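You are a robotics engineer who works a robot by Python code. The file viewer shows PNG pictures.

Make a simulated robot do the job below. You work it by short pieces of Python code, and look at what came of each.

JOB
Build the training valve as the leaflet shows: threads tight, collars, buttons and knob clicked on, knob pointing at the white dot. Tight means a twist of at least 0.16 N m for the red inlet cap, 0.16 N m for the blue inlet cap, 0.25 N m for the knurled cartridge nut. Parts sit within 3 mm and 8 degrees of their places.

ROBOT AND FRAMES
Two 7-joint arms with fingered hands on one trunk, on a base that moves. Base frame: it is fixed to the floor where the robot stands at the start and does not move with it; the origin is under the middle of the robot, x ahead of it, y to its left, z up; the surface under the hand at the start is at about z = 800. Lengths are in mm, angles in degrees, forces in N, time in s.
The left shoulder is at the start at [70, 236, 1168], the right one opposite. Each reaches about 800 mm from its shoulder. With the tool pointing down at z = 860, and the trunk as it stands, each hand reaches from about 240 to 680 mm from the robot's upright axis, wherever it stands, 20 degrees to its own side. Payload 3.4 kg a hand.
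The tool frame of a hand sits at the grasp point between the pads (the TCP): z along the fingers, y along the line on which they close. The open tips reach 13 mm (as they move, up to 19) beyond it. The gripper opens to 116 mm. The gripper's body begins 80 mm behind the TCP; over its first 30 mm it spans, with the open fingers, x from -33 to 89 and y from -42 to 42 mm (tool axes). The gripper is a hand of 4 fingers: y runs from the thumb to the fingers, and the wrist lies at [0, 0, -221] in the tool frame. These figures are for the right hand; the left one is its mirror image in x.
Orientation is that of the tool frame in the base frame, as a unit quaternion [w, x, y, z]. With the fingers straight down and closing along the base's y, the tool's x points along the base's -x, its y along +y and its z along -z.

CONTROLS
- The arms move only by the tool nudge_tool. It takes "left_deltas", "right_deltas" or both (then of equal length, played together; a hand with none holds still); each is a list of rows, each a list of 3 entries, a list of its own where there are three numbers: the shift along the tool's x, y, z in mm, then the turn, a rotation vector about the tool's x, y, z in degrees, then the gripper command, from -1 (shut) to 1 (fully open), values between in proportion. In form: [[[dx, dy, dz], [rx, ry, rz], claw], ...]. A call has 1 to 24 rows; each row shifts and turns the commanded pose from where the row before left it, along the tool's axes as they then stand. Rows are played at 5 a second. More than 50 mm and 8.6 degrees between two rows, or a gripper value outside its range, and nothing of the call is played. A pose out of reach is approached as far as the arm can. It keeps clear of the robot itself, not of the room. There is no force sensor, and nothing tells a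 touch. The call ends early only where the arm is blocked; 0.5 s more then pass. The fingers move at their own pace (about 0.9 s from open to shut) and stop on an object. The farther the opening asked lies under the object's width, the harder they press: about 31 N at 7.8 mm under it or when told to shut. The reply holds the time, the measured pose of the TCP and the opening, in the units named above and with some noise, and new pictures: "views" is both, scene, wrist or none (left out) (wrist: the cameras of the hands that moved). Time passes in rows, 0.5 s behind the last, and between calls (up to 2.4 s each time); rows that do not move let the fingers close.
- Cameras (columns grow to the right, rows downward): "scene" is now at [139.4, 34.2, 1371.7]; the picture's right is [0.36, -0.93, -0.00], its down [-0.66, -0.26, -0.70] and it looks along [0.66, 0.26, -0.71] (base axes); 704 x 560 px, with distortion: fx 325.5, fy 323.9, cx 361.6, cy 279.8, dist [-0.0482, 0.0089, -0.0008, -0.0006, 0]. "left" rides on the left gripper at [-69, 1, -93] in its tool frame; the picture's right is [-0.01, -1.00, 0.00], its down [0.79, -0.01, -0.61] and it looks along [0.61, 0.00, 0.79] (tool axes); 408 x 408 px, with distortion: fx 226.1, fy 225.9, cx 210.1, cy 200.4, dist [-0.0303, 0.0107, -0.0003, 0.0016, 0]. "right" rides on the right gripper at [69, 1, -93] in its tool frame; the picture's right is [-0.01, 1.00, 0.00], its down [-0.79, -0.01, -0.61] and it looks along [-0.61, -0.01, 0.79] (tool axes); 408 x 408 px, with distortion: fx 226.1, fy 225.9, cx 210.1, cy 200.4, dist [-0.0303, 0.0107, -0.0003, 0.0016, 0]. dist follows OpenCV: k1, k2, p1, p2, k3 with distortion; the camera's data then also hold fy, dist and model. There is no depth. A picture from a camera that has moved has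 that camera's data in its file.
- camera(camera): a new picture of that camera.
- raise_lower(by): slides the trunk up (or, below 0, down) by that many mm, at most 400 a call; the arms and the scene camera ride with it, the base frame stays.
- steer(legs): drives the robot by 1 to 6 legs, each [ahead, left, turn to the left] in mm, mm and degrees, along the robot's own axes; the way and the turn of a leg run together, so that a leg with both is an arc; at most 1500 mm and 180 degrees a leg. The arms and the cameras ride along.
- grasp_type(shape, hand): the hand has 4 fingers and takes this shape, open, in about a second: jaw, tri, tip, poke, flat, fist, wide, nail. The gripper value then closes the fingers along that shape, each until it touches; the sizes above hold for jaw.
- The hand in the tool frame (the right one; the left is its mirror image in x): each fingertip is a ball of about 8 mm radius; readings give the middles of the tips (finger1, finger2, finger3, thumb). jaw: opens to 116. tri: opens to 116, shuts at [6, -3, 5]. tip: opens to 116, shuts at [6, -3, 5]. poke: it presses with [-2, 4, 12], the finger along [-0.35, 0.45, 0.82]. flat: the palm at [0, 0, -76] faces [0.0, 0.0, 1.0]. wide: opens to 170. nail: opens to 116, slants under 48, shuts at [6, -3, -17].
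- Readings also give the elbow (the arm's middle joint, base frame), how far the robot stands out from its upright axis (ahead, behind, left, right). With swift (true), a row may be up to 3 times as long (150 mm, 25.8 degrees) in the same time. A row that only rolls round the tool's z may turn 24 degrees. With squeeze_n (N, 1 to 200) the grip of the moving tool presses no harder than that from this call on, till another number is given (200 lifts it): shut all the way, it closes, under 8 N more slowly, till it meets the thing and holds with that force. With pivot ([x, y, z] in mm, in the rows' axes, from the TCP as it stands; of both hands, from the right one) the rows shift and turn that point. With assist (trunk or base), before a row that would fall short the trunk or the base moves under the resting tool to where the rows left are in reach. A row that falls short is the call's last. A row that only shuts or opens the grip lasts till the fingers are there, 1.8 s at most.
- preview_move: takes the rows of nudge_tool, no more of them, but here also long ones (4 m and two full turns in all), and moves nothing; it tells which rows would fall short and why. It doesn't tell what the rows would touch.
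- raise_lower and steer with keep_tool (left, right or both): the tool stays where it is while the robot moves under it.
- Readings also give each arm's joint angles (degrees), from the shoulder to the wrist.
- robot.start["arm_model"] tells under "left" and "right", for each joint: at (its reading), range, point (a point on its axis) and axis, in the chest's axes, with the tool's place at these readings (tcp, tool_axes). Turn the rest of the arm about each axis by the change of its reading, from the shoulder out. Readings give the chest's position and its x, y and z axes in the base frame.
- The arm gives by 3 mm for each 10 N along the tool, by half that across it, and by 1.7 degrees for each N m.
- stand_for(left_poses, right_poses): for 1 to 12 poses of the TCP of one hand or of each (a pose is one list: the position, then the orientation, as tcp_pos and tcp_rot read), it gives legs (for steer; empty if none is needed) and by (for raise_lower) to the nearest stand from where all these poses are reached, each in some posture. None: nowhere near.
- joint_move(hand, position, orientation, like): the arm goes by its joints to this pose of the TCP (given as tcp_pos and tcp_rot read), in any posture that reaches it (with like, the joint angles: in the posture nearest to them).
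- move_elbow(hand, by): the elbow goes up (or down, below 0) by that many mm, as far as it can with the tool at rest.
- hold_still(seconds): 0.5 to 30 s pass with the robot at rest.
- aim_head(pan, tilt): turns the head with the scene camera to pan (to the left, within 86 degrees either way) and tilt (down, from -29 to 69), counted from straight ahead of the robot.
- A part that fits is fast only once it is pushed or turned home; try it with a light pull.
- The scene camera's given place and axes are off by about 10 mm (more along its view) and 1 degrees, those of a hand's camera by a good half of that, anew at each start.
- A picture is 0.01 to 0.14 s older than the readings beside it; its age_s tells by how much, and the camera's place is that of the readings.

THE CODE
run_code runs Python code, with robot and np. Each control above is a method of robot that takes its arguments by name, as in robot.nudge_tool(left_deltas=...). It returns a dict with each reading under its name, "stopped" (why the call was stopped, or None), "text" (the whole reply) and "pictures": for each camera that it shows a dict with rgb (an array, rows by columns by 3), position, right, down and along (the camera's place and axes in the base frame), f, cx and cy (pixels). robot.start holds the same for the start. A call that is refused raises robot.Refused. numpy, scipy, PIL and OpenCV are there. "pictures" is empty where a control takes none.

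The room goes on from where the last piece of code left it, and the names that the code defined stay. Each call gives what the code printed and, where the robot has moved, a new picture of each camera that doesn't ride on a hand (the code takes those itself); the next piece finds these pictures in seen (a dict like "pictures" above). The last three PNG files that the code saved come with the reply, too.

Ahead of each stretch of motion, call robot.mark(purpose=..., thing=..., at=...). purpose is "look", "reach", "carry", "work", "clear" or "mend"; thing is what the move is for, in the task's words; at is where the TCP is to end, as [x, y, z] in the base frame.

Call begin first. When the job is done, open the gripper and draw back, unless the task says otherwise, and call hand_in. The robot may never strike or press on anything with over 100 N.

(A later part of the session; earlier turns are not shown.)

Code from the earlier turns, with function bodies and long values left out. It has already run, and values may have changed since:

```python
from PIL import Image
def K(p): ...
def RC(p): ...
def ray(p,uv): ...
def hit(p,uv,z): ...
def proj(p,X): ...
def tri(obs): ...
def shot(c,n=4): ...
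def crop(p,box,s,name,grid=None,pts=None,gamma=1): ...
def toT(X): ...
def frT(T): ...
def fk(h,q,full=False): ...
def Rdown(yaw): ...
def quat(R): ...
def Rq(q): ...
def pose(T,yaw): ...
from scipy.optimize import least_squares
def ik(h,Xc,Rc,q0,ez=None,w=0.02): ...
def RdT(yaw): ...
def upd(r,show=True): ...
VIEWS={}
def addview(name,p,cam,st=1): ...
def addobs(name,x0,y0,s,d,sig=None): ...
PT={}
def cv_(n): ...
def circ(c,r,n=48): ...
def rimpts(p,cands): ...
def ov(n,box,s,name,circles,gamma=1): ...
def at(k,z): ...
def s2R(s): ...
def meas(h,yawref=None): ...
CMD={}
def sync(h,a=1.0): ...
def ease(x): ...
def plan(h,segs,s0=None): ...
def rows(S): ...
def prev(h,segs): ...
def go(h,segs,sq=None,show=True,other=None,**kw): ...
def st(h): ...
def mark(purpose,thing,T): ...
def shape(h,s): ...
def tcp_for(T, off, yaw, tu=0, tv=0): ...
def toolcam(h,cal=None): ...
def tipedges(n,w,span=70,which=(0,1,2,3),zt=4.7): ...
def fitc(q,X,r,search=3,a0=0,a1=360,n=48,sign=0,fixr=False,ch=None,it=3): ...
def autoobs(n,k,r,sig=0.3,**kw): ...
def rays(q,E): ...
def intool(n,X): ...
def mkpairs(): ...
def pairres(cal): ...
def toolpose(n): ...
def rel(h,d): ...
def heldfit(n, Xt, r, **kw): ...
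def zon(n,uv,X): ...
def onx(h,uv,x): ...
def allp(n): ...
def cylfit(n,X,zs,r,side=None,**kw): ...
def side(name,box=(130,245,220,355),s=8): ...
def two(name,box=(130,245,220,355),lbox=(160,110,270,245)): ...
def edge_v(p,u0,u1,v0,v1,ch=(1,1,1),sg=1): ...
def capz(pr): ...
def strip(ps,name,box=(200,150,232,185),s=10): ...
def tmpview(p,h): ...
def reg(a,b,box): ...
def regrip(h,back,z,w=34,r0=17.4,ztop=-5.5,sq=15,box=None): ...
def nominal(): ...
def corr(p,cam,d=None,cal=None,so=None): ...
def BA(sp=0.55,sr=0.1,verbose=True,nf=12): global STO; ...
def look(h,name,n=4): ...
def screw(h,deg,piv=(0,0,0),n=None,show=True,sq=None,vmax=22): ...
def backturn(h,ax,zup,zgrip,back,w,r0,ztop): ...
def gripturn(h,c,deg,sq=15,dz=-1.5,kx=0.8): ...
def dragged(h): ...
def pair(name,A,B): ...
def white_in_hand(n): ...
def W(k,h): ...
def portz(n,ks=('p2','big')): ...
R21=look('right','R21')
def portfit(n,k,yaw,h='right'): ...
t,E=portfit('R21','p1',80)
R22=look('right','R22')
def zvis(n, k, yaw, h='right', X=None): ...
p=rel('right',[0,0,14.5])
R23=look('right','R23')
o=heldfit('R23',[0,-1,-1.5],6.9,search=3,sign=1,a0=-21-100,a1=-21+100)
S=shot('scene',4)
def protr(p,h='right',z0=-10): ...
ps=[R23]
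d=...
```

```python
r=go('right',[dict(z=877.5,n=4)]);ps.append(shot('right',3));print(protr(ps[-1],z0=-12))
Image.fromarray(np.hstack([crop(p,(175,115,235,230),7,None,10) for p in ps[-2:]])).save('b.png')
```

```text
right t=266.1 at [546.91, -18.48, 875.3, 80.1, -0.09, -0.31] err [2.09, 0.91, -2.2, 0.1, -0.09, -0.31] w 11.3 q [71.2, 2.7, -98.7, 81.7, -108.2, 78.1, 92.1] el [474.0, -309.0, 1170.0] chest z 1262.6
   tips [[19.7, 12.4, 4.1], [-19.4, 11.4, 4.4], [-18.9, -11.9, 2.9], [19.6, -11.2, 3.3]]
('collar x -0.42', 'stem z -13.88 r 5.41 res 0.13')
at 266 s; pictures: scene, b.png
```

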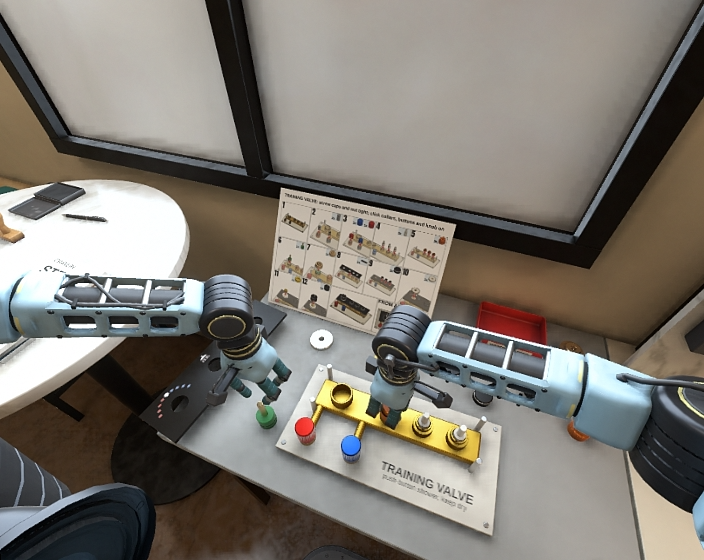

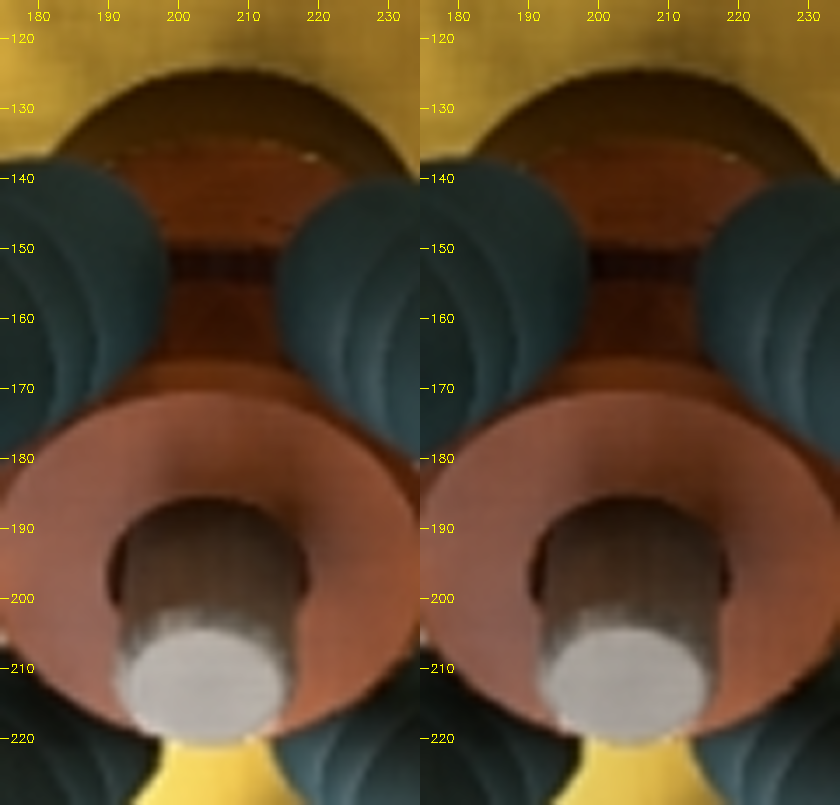

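```python
T=W('col2','right');p=[T[0]-1,T[1]-.7,872]
mark('clear','orange collar',[CMD['right'][0],CMD['right'][1],912])
r=go('right',[dict(z=875,n=1),dict(w=40,n=1),dict(z=915,n=4)],show=False)
R24=look('right','R24')
mark('reach','second orange collar',p)
r=go('right',[dict(u=p[0],v=p[1],yaw=80,w=48,n=13),dict(z=p[2],n=6,ov=6)])
R25=look('right','R25');o=autoobs('R25','col2',6.9,search=5,sign=1);t=intool('R25',o['c']);print(t)
pair('a.png',crop(R24,(150,80,265,200),6,None,10),crop(R25,(150,80,265,200),6,None,10,pts=o['E']))
```

```text
right t=271.9 at [656.83, -381.94, 873.7, 80.1, -0.04, -0.16] err [0.01, 1.76, 1.7, 0.1, -0.04, -0.16] w 47.7 q [73.0, 50.3, -95.2, 82.3, -98.9, 70.3, 43.8] el [402.0, -517.0, 1202.0] chest z 1260.7
   tips [[19.3, 32.8, 3.6], [-18.9, 31.6, 4.2], [-19.4, -32.1, 4.3], [19.1, -31.5, 4.9]]
R25 col2 T [658.53, -382.6, 830.79] r 6.86 res 0.07 was [ 658.  -383.1  830.8]
[ 0.  -1.4 43.5]
at 272 s; pictures: scene, a.png
```

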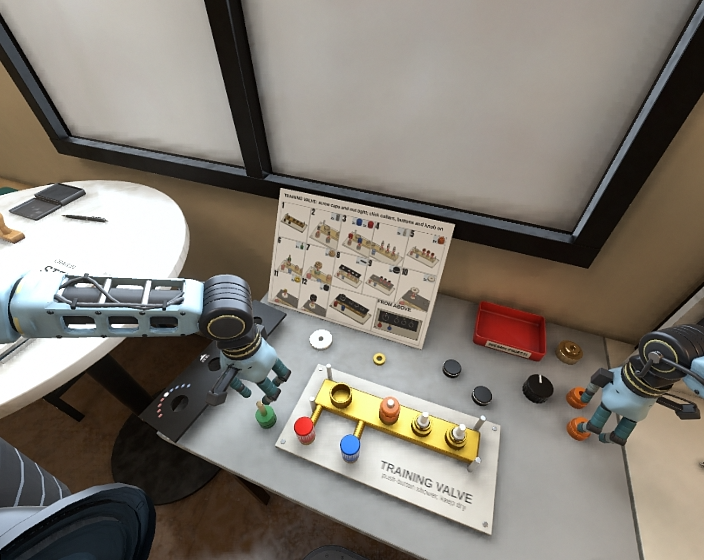

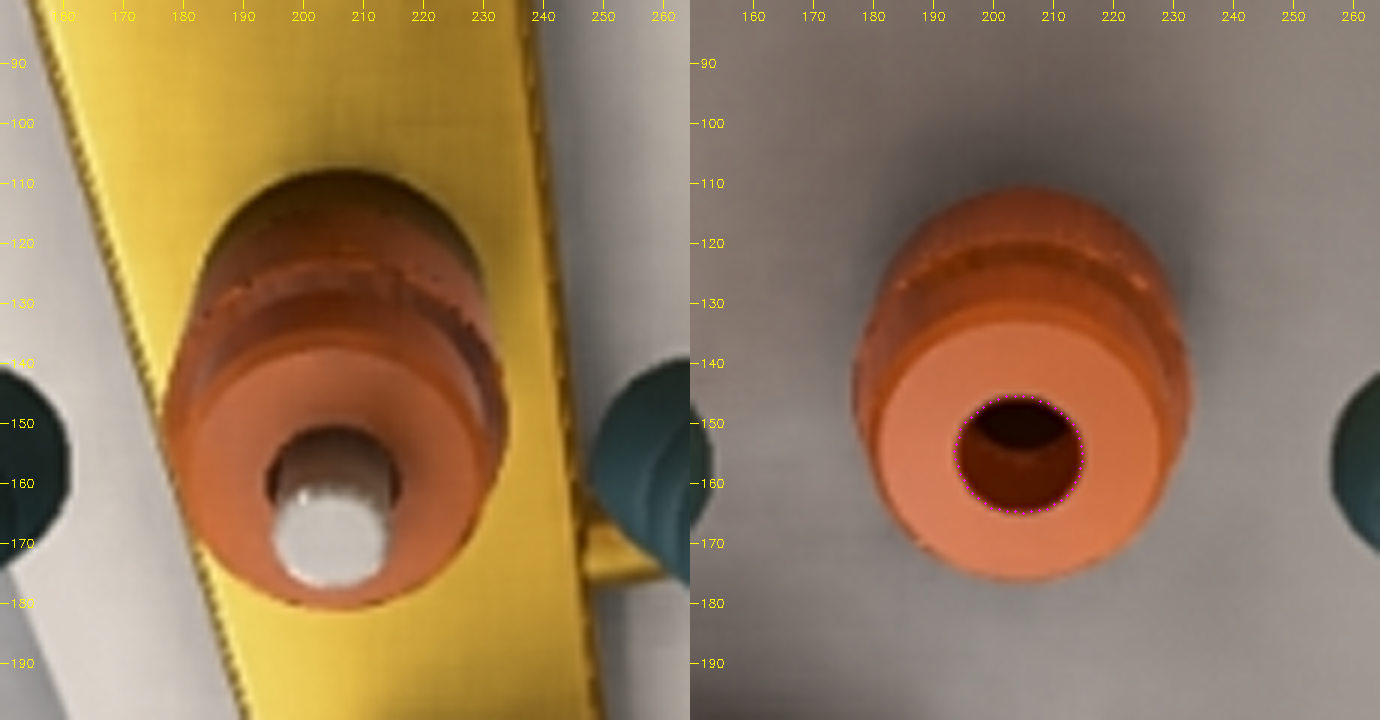

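```python
CMD['right'][:3]+=[0.65,0.95,0.9]
def collar_to(t,k,name,yaw=80):
    p=rel('right',[t[0],t[1],t[2]+1.2]);mark('reach',name,p)
    go('right',[dict(p=p,w=44,n=6),dict(w=0,n=1),dict(n=2)],sq=18)
    P=shot('right',3);o=heldfit(tmpview(P,'right'),[0,0,-1.5],6.9,search=5,sign=1);print(o['t'],o['r'],o['res'])
    assert np.abs(o['t'][:2]).max()<3.5 and abs(o['r']-6.9)<.4
    T=W(k,'right');p=tcp_for([T[0],T[1],894],[o['t'][0],o['t'][1],28.5],yaw)
    mark('carry',name,p)
    go('right',[dict(z=934,n=8),dict(u=p[0],v=p[1],yaw=yaw,n=12,ov=3),dict(z=p[2],n=4,ov=3)])
collar_to(t,'p2','second orange collar')
R26=look('right','R26');o=heldfit('R26',[0,0,-1.5],6.9,search=4,sign=1);print(o['t'],o['r'],o['res'])
t,E=portfit('R26','p2',80)
os3=fitc('R26',PT['s3'],5.7,search=4);op3=fitc('R26',at('p3',855),14.5,search=3,a0=80-100,a1=80+100,sign=-1);print(os3['T'],op3['T'],op3['r'])
crop(R26,(150,0,265,230),5,'b.png',10,pts=np.r_[E,o['E'],os3['E'],op3['E']])
```

```text
right t=275.5 at [657.74, -382.62, 828.4, 80.01, -0.04, -0.16] err [-1.07, 0.37, 0.19, 0.01, -0.04, -0.16] w 7.2 q [68.3, 46.3, -96.0, 75.4, -100.0, 65.2, 41.8] el [406.0, -501.0, 1180.0] chest z 1260.7
   tips [[19.7, 13.2, 3.6], [-19.1, 12.9, 4.0], [-18.5, -10.8, 3.6], [19.6, -7.7, 3.8]]
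[-0.9  1.5 -1.5] 6.960165740298341 0.06065649057511383
right t=280.1 at [547.5, -83.99, 923.1, 80.01, -0.04, -0.16] err [-0.81, 0.66, 0.6, 0.01, -0.04, -0.16] w 6.4 q [76.4, 16.8, -96.1, 97.4, -104.6, 81.8, 92.0] el [476.0, -378.0, 1198.0] chest z 1261.2
   tips [[18.8, 11.2, 4.1], [-19.1, 12.9, 4.0], [-18.9, -10.5, 3.5], [21.0, -6.4, 3.4]]
[-1.4  1.2 -1.5] 6.901839375790418 0.12767119476899785
[[0.5, 1.8, 68.2], [0.7, 1.7, 68.2], [1.4, 1.6, 68.2]] model [ 0.5  1.2 68.2]
[ 547.5 -149.1  887.3] [ 546.6 -148.8  855. ] 14.096632007184029
at 280 s; pictures: scene, b.png
```

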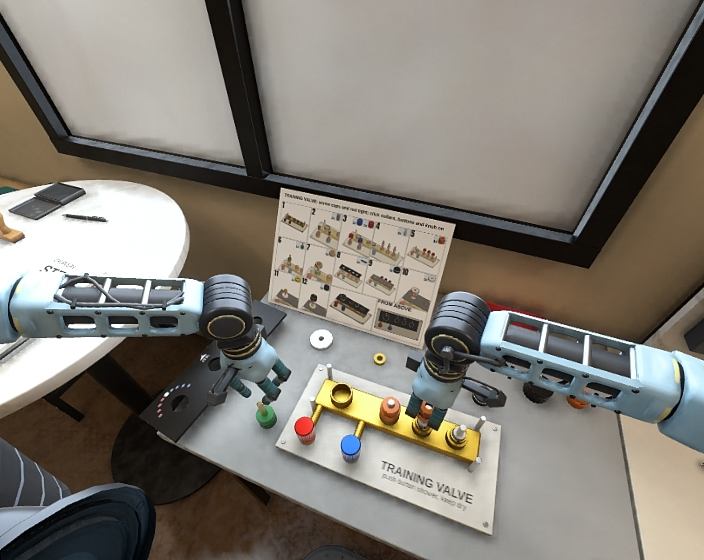

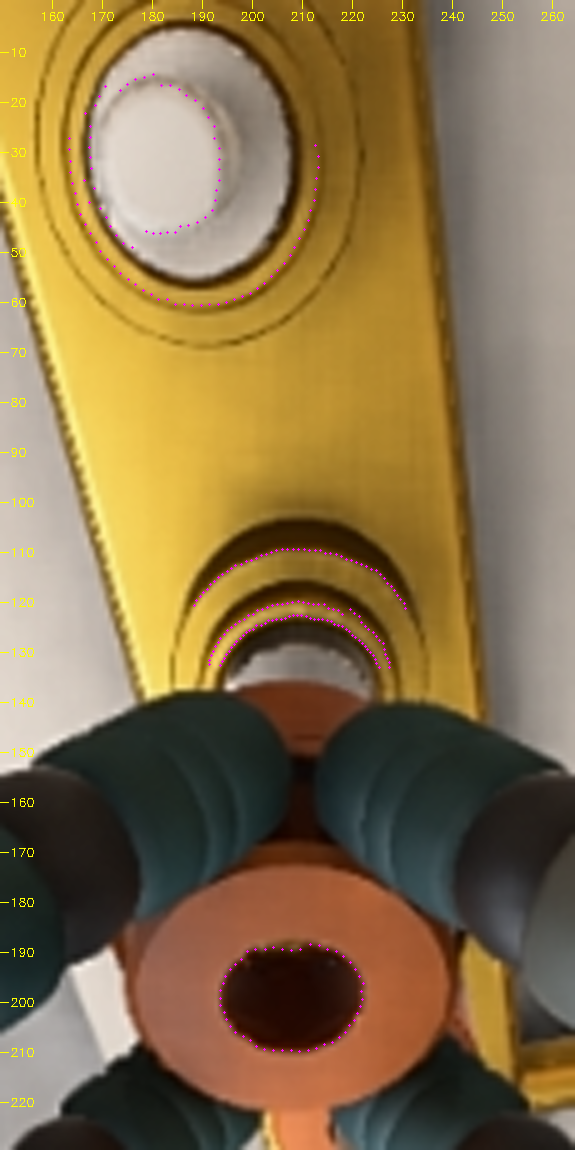

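```python
p=rel('right',[1.6,0.45,33]);mark('carry','second orange collar',p)
r=go('right',[dict(u=p[0],v=p[1],n=2),dict(z=p[2],n=10,ov=1)])
R27=look('right','R27');crop(R27,(150,100,265,240),5,'b.png',10)
```

```text
right t=282.6 at [547.65, -86.62, 900.2, 80.1, 0.48, -0.39] err [0.06, -0.47, 10.7, 0.1, 0.48, -0.39] w 7.6 q [74.2, 17.0, -97.6, 95.9, -106.8, 79.1, 91.1] el [473.0, -378.0, 1184.0] chest z 1261.8
   tips [[18.8, 11.2, 4.1], [-19.0, 11.5, 3.8], [-19.5, -8.9, 3.4], [19.5, -5.6, 2.8]]
at 283 s; pictures: scene, b.png
```

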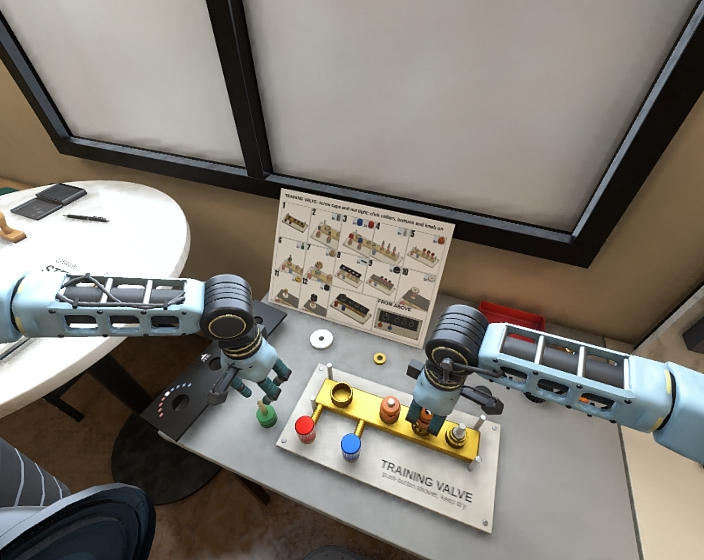

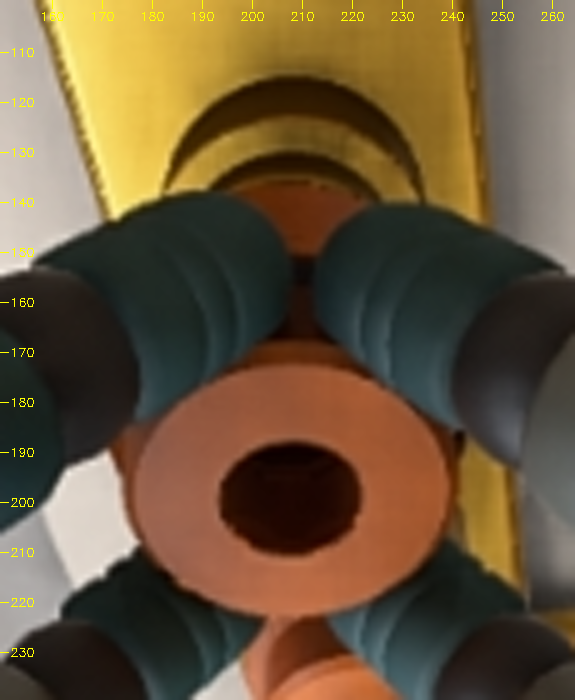

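```python
mark('mend','second orange collar',[CMD['right'][0],CMD['right'][1],903])
r=go('right',[dict(z=902.5,n=3)])
R28=look('right','R28')
for n in ['R27','R28']:
    ca=260;o1=fitc(n,at('p2',847),19.4,search=2,a0=ca-55,a1=ca+55,sign=-1,fixr=True);o0=fitc(n,at('p2',836),19.6,search=3,a0=ca-65,a1=ca+65,sign=1,fixr=True)
    print(n,intool(n,o1['c']),intool(n,o0['c']),intool(n,PT['p2']))
    o=heldfit(n,[-1,1,-1.5],6.9,search=3,sign=1);b=heldfit(n,[-1,1,28.5],19.5,search=3,a0=159-28,a1=159+28,fixr=True,ch=(0,1,0));print(o['t'],o['r'],b['t'])
for n in ['R22']:
    ca=260;o1=fitc(n,at('p1',847),19.4,search=2,a0=ca-35,a1=ca+35,sign=-1,fixr=True);o0=fitc(n,at('p1',836),19.6,search=3,a0=ca-65,a1=ca+65,sign=1,fixr=True)
    print(n,intool(n,o1['c']),intool(n,o0['c']),intool(n,PT['p1']))
    o=heldfit(n,[0,-1,-1.5],6.9,search=3,sign=1);b=heldfit(n,[0,-1,28.5],19.5,search=3,a0=159-28,a1=159+28,fixr=True,ch=(0,1,0));print(o['t'],o['r'],b['t'])
pair('b.png',crop(R28,(160,100,255,230),7,None,10,gamma=.5),crop(R21,(160,100,255,230),7,None,10,gamma=.5))
```

```text
right t=283.8 at [547.33, -86.61, 901.8, 80.01, -0.04, -0.16] err [-0.25, -0.46, -0.7, 0.01, -0.04, -0.16] w 6.9 q [74.5, 17.1, -97.5, 96.6, -106.6, 80.0, 91.7] el [472.0, -380.0, 1185.0] chest z 1261.2
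   tips [[18.8, 11.2, 4.1], [-19.0, 11.5, 3.8], [-20.1, -10.1, 2.6], [20.7, -7.3, 3.0]]
R27 [-2.1  0.9 54.6] [-0.4  1.1 65.6] [-2.2  1.2 46.7]
[-1.7  1.2 -1.5] 7.047582427475209 [-0.2  2.6 28.5]
R28 [-3.2  1.  55.5] [-1.7  0.9 66.5] [-2.7  1.  47.6]
[-1.8  0.8 -1.5] 7.05477739172008 [-0.3 -2.3 28.5]
R22 [-1.3 -0.3 44.6] [ 0.1 -0.3 55.6] [-0.   0.1 36.8]
[ 0.1 -0.9 -1.5] 6.93876220804398 [ 0.5  0.4 28.5]
at 284 s; pictures: scene, b.png
```

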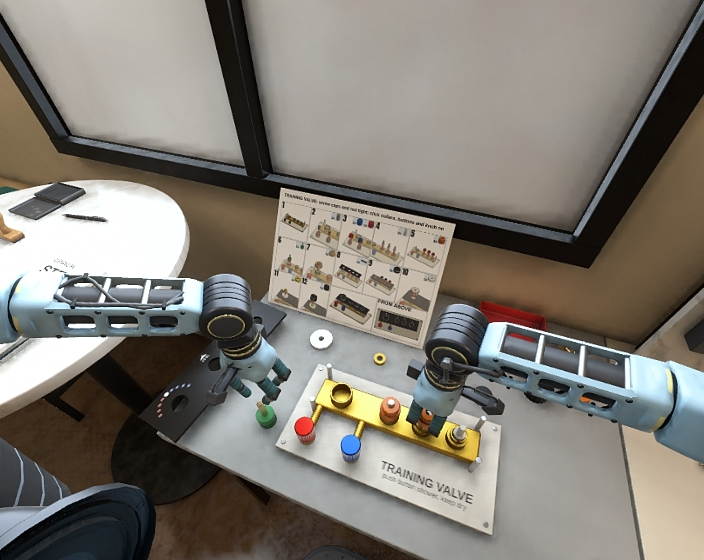

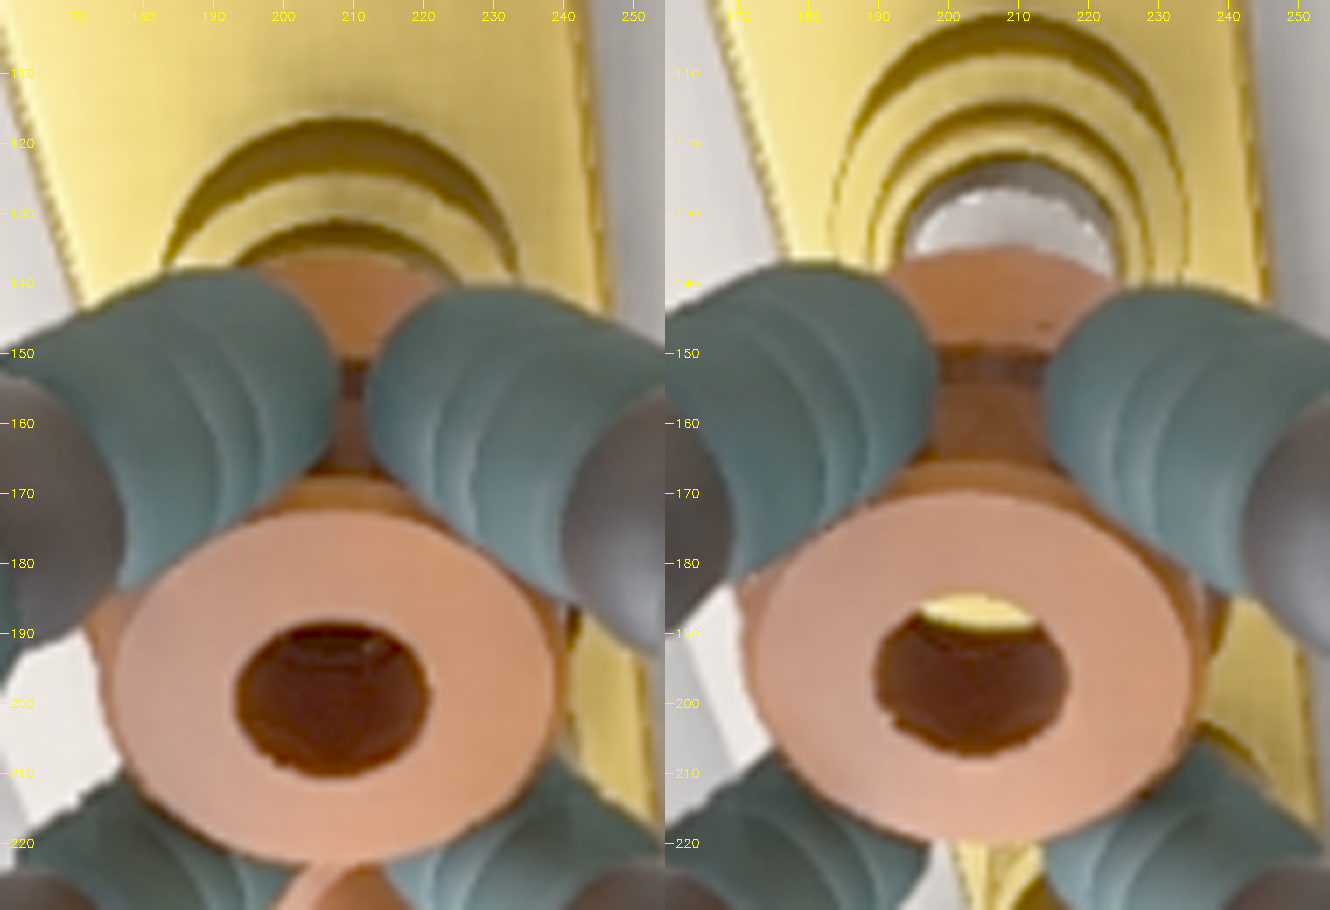

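```python
import inspect
print(CMD)
print(st('right'))
```

```text
{'left': array([ 482. ,  208.2,  910. , -178. ,    0. ,    0. ,   24. ]), 'right': array([547.6, -86.1, 902.5,  80. ,   0. ,   0. ,   0. ])}
right t=283.8 at [547.33, -86.61, 901.8, 80.01, -0.04, -0.16] err [-0.25, -0.46, -0.7, 0.01, -0.04, -0.16] w 6.9 q [74.5, 17.1, -97.5, 96.6, -106.6, 80.0, 91.7] el [472.0, -380.0, 1185.0] chest z 1261.2
   tips [[18.8, 11.2, 4.1], [-19.0, 11.5, 3.8], [-20.1, -10.1, 2.6], [20.7, -7.3, 3.0]]
None
at 284 s; pictures: none, as the robot has not moved
```

```python
p=rel('right',[-1.4,-0.4,0]);print(p)
mark('mend','orange collar',[p[0],p[1],896])
go('right',[dict(p=p,n=2),dict(z=897.5,n=4)])
P=look('right','R29')
crop(P,(130,130,300,300),5,'a.png',grid=10)
```

```text
[548.2 -84.8 902.5]
right t=285.2 at [548.74, -85.76, 898.5, 80.01, 0.06, -0.1] err [0.51, -0.92, 1.0, 0.01, 0.06, -0.1] w 6.9 q [74.1, 16.6, -97.8, 95.5, -106.8, 79.5, 91.3] el [469.0, -376.0, 1184.0] chest z 1261.4
   tips [[18.8, 11.2, 4.1], [-19.0, 11.5, 3.8], [-20.1, -10.1, 2.6], [20.7, -7.3, 3.0]]
at 285 s; pictures: scene, a.png
```

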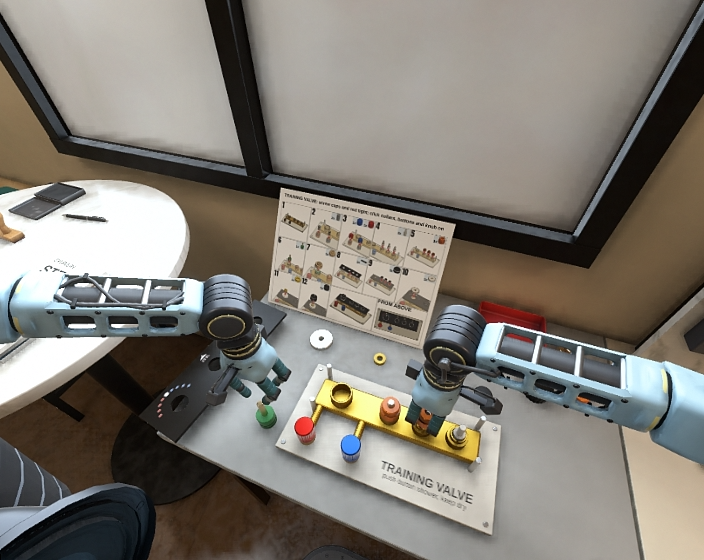

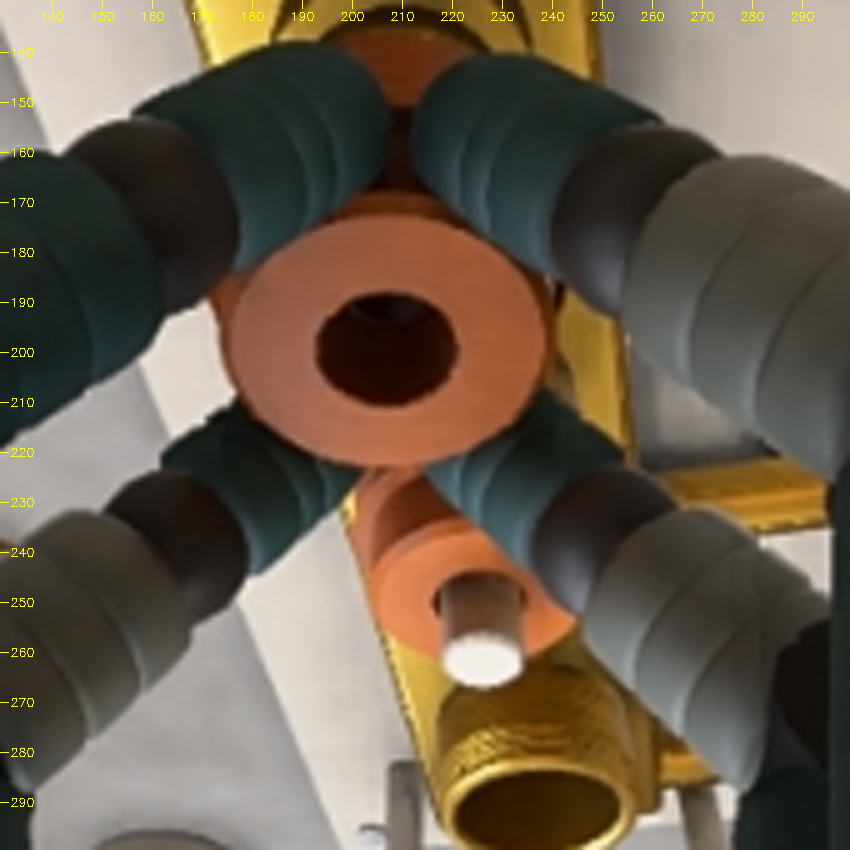

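```python
a=crop(VIEWS['R28']['p'],(185,175,230,220),12,None,gamma=.45);b=crop(VIEWS['R29']['p'],(185,175,230,220),12,None,gamma=.45)
Image.fromarray(np.hstack([a,b])).save('a.png')
r=upd(robot.hold_still(seconds=0.5),False);st('right')
```

```text
right t=285.7 at [548.7, -85.85, 898.4, 79.93, 0.0, 0.0] err [0.48, -1.01, 0.9, -0.07, 0.0, 0.0] w 6.9 q [74.1, 16.6, -97.8, 95.5, -106.9, 79.5, 91.3] el [469.0, -376.0, 1184.0] chest z 1261.4
   tips [[18.8, 11.2, 4.1], [-19.0, 11.5, 3.8], [-20.1, -10.1, 2.6], [20.7, -7.3, 3.0]]
at 286 s; pictures: scene, a.png
```

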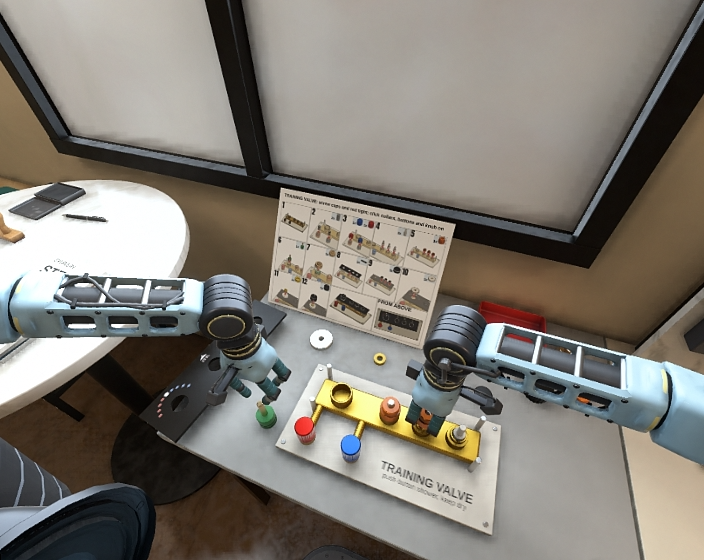

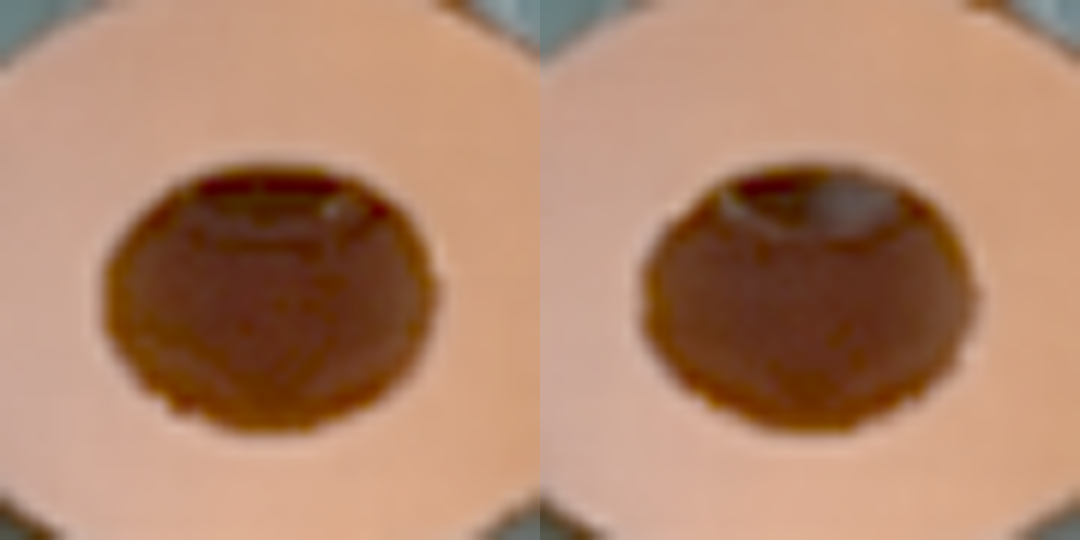

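```python
go('right',[dict(z=894.5,n=3)])
P=look('right','R30',8)
a=crop(VIEWS['R29']['p'],(185,175,230,220),12,None,gamma=.45);b=crop(VIEWS['R30']['p'],(185,175,230,220),12,None,gamma=.45)
Image.fromarray(np.hstack([a,b])).save('a.png')
crop(P,(130,130,300,300),5,'b.png',grid=10)
```

```text
right t=286.5 at [549.41, -86.24, 893.7, 80.1, 0.06, -0.1] err [1.19, -1.4, -0.8, 0.1, 0.06, -0.1] w 6.9 q [73.8, 16.5, -98.0, 95.3, -107.1, 79.2, 91.2] el [474.0, -376.0, 1184.0] chest z 1261.4
   tips [[18.8, 11.2, 4.1], [-19.0, 11.5, 3.8], [-20.1, -10.1, 2.6], [20.7, -7.3, 3.0]]
at 287 s; pictures: scene, a.png, b.png
```

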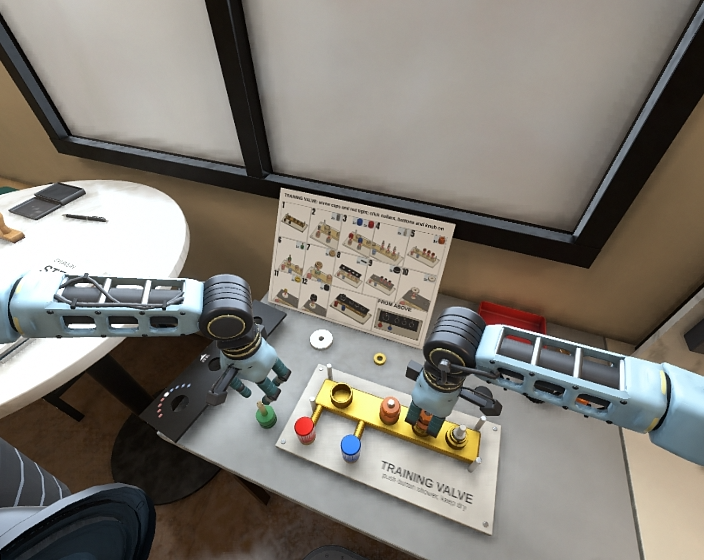

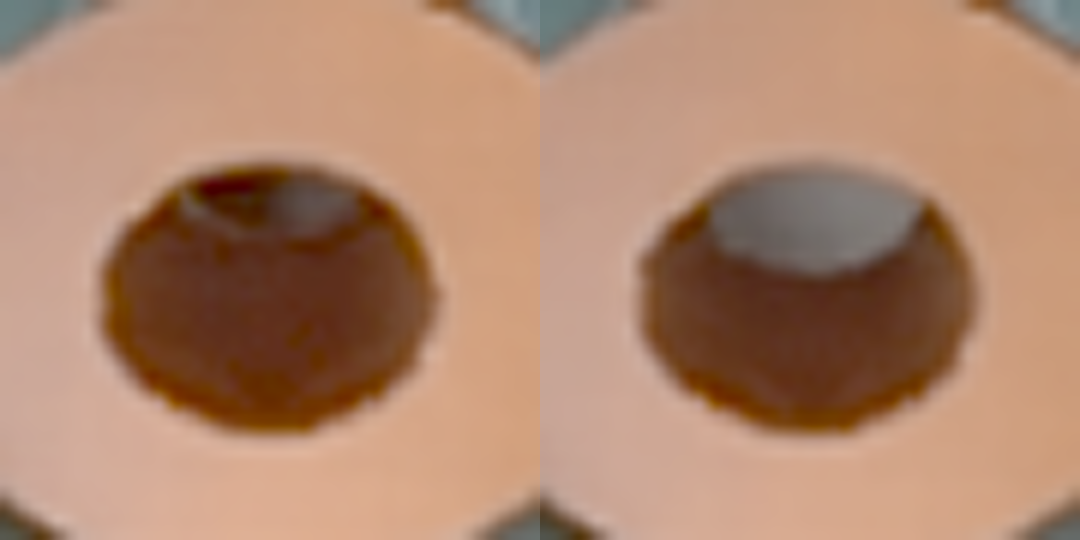

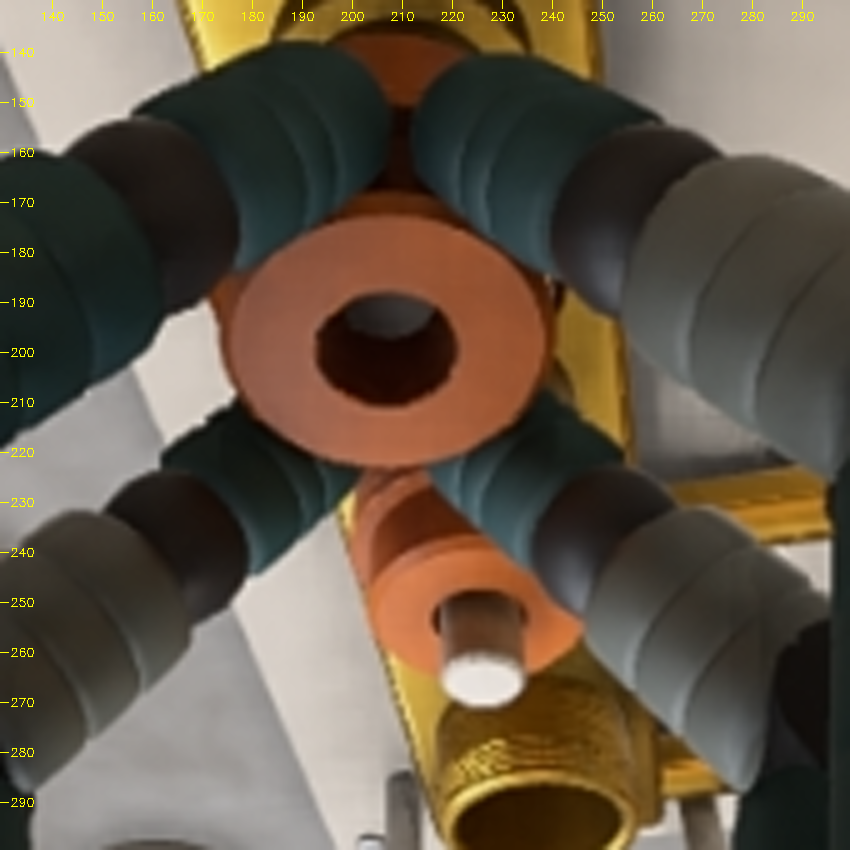

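```python
mark('work','orange collar',[548.4,-85.2,875])
go('right',[dict(u=548.2,v=-85.2,z=875.5,n=7)])
P=look('right','R31',4)
crop(P,(130,130,300,300),5,'b.png',grid=10)
```

```text
right t=288.5 at [548.92, -83.36, 876.3, 80.01, 0.26, 0.01] err [0.72, 1.84, 0.8, 0.01, 0.26, 0.01] w 6.9 q [72.0, 16.0, -99.1, 93.3, -108.6, 77.1, 90.5] el [473.0, -372.0, 1173.0] chest z 1260.7
   tips [[18.8, 11.2, 4.1], [-19.0, 11.5, 3.8], [-20.1, -10.1, 2.6], [20.0, -6.0, 2.8]]
at 289 s; pictures: scene, b.png
```

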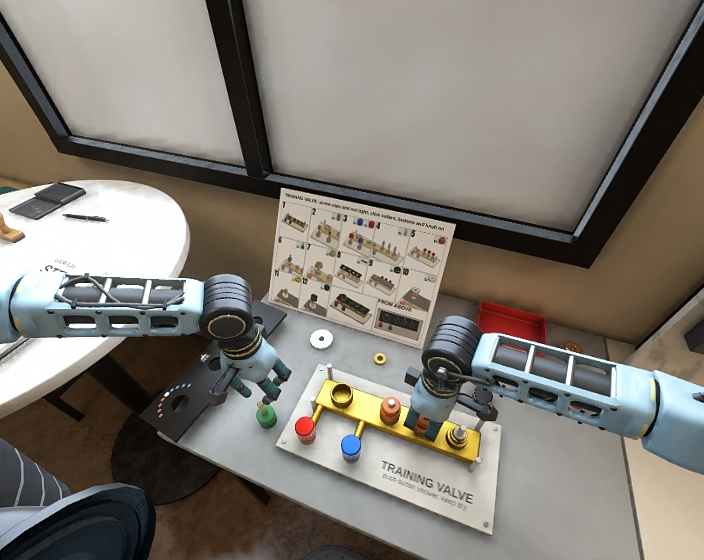

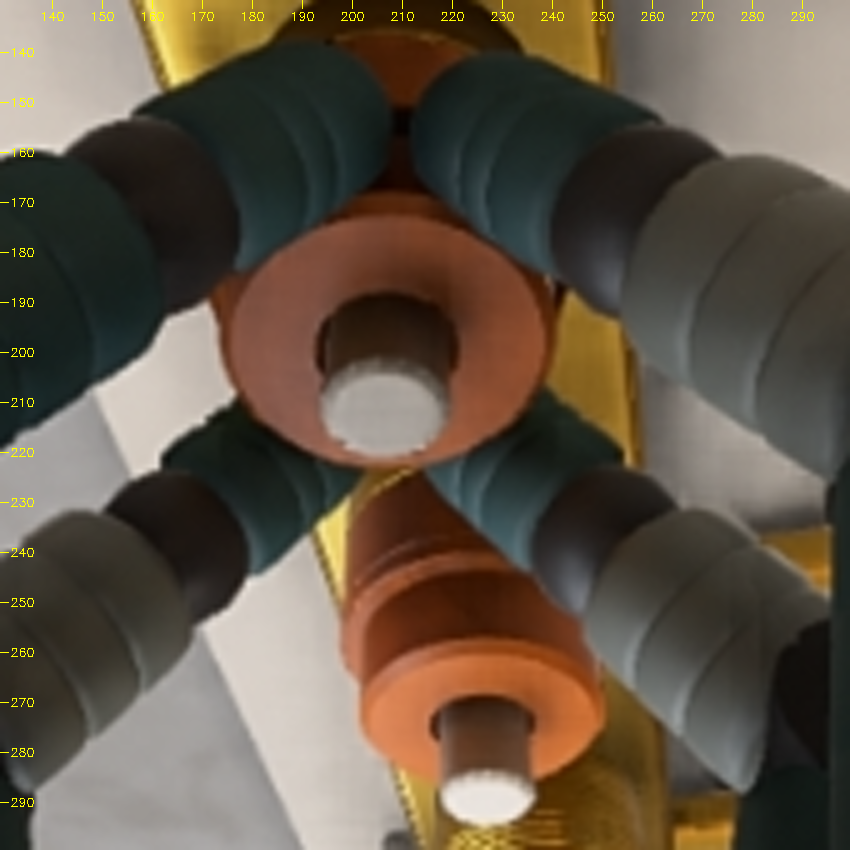

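```python
go('right',[dict(u=548.6,v=-84.0,z=865.9,n=5),dict(n=1)])
P1=shot('right',4)
go('right',[dict(z=878.6,n=5),dict(n=1)])
P2=shot('right',4)
Image.fromarray(np.hstack([crop(P1,(160,160,260,300),5,None),crop(P2,(160,160,260,300),5,None)])).save('b.png')
```

```text
right t=289.8 at [546.9, -83.32, 873.4, 80.01, 0.04, 0.16] err [-1.7, 0.68, 7.5, 0.01, 0.04, 0.16] w 7.0 q [71.7, 15.2, -99.2, 91.9, -108.5, 77.1, 89.9] el [470.0, -368.0, 1173.0] chest z 1262.8
   tips [[18.8, 11.2, 4.1], [-19.0, 11.5, 3.8], [-20.1, -10.1, 2.6], [20.0, -6.0, 2.8]]
right t=291.1 at [546.99, -83.36, 873.6, 80.01, -0.01, 0.26] err [-1.61, 0.64, -5.0, 0.01, -0.01, 0.26] w 6.6 q [71.9, 15.5, -99.2, 93.0, -108.6, 77.4, 90.6] el [471.0, -372.0, 1173.0] chest z 1260.6
   tips [[18.8, 11.2, 4.1], [-19.0, 11.5, 3.8], [-20.1, -10.1, 2.6], [20.0, -6.0, 2.8]]
at 291 s; pictures: scene, b.png
```

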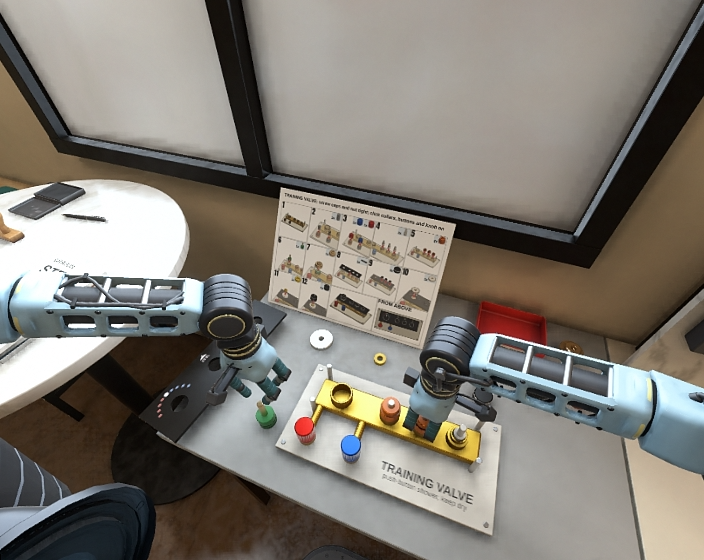

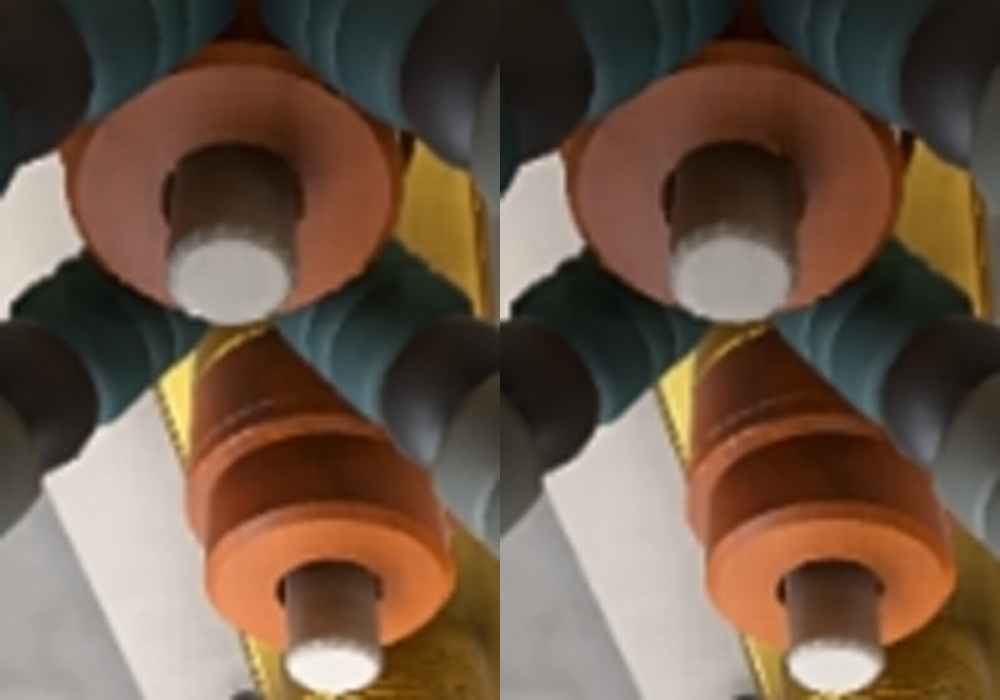

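```python
c=W('col1','right');print(c,PT['col1'])
segs=[dict(u=547,v=-83.5,z=874,n=1),dict(w=44,n=1),dict(z=925,n=5),dict(u=c[0],v=c[1],yaw=70,w=48,n=14,ov=2),dict(z=872,n=6,ov=5)]
prev('right',segs)
prev('right',[dict(u=c[0],v=c[1],yaw=70,w=48,z=828,n=14)])
```

```text
[ 727.  -385.5  830.2] [817.6 -94.4 830.8]
20 rows; max 39.1 1.1
every row is in reach
right fingertips at the last pose, as now bent (base frame): [[807.0, -114.0, 868.0], [805.0, -76.0, 869.0], [827.0, -76.0, 870.0], [824.0, -115.0, 869.0]]
14 rows; max 39.4 1.1
every row is in reach
right fingertips at the last pose, as now bent (base frame): [[807.0, -114.0, 825.0], [805.0, -76.0, 825.0], [827.0, -76.0, 826.0], [824.0, -115.0, 826.0]]
at 291 s; pictures: scene
```

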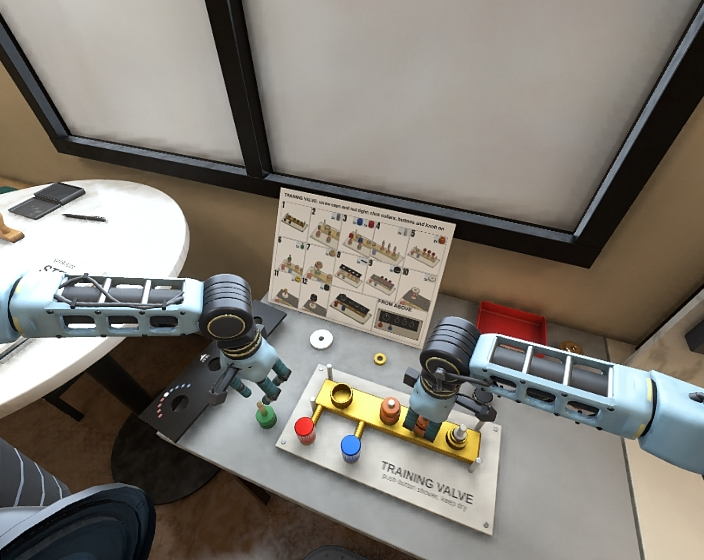

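```python
mark('clear','orange collar',[547,-83.5,925])
go('right',[dict(u=547,v=-83.5,z=874,n=1),dict(w=44,n=1)],show=False)
mark('reach','orange collar',[c[0],c[1],872])
go('right',[dict(z=928,n=6),dict(u=c[0],v=c[1],yaw=80,w=48,n=15,ov=2),dict(z=872,n=7,ov=6)])
P=look('right','R32')
o=fitc('R32',PT['col1'],6.9,search=6,sign=1);t=intool('R32',o['c']);print(o['T'],o['r'],o['res'],t)
crop(P,(0,0,408,408),2,'a.png',grid=20,pts=o['E'])
```

```text
right t=296.9 at [726.46, -386.18, 871.8, 80.01, -0.04, -0.16] err [-0.55, -0.7, -0.2, 0.01, -0.04, -0.16] w 47.4 q [72.8, 35.1, -91.8, 54.4, -94.8, 72.1, 30.0] el [442.0, -460.0, 1191.0] chest z 1261.1
   tips [[18.5, 31.0, 3.4], [-18.6, 31.1, 4.2], [-18.3, -30.6, 5.0], [18.2, -31.5, 4.3]]
[ 727.9 -386.3  830.8] 6.799863797260819 0.06302730404334421 [-0.3 -0.6 41.6]
at 297 s; pictures: scene, a.png
```

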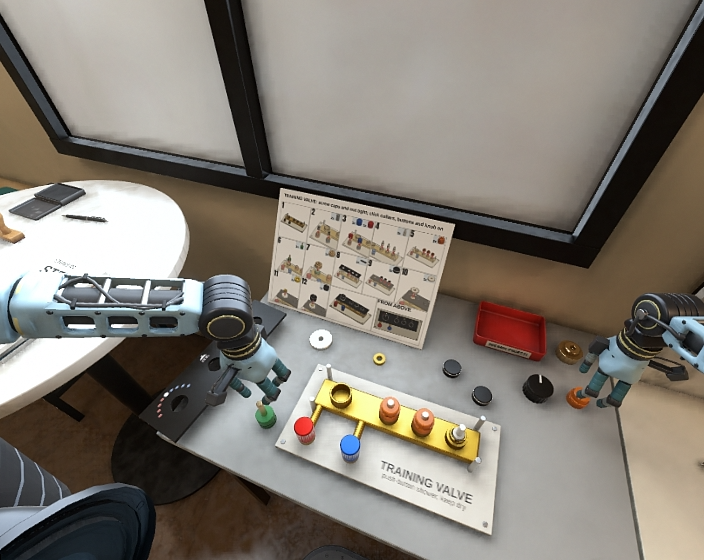

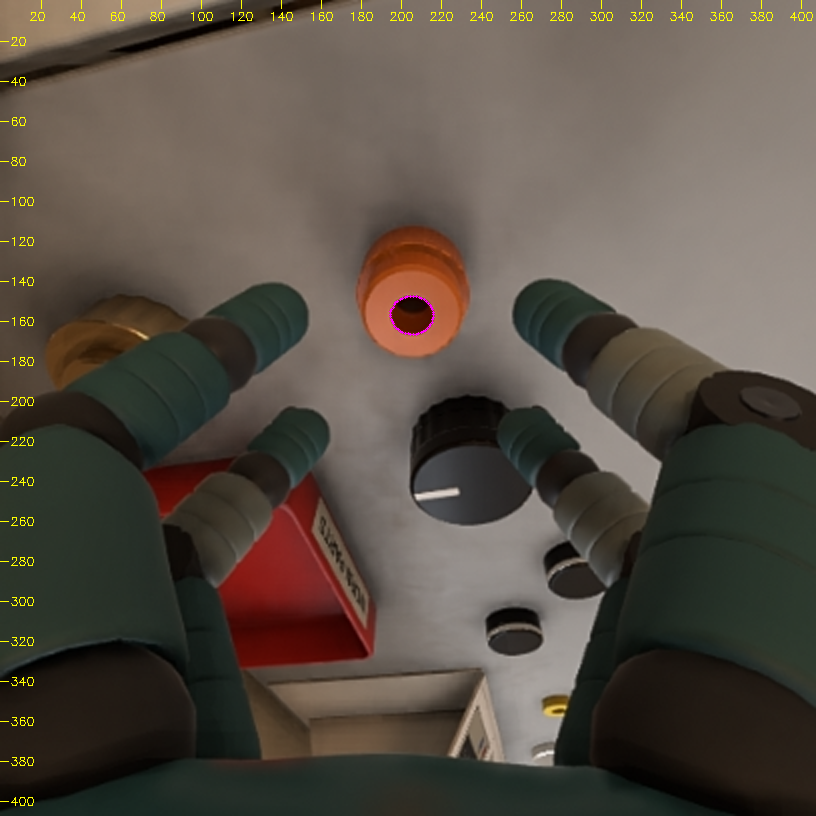

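```python
collar_to(t,'p3','orange collar',80)
P=look('right','R33')
tp,E=portfit('R33','p3',80)
o=heldfit('R33',[0,0,-1.5],6.9,search=5,sign=1);print('hole',o['t'],o['r'],o['res'])
crop(P,(130,90,300,260),5,'a.png',grid=10,pts=np.r_[E,o['E']])
```

```text
right t=300.6 at [726.58, -384.51, 829.9, 80.01, -0.04, -0.16] err [-1.04, 0.75, 0.66, 0.01, -0.04, -0.16] w 8.0 q [68.6, 30.2, -92.0, 45.8, -94.8, 67.7, 26.6] el [449.0, -435.0, 1168.0] chest z 1261.1
   tips [[18.8, 12.0, 4.5], [-19.7, 11.7, 4.1], [-19.4, -10.7, 3.0], [18.7, -9.6, 4.2]]
[ 0.5  0.7 -1.5] 6.860507401530904 0.05622048031098155
right t=304.5 at [546.19, -149.4, 923.1, 79.93, -0.1, -0.06] err [-1.52, -1.36, 0.6, -0.07, -0.1, -0.06] w 8.9 q [76.4, 29.9, -96.6, 106.7, -105.6, 80.8, 88.5] el [457.0, -435.0, 1201.0] chest z 1264.2
   tips [[18.6, 11.8, 4.1], [-18.7, 10.4, 4.1], [-19.4, -10.7, 3.0], [20.0, -8.5, 3.2]]
[[-0.9, 1.5, 68.2], [-0.2, 1.8, 68.2], [0.2, 1.4, 68.2]] model [-0.8  0.1 68.2]
hole [ 0.2  0.4 -1.5] 6.8212581820268 0.10380387375427572
at 305 s; pictures: scene, a.png
```

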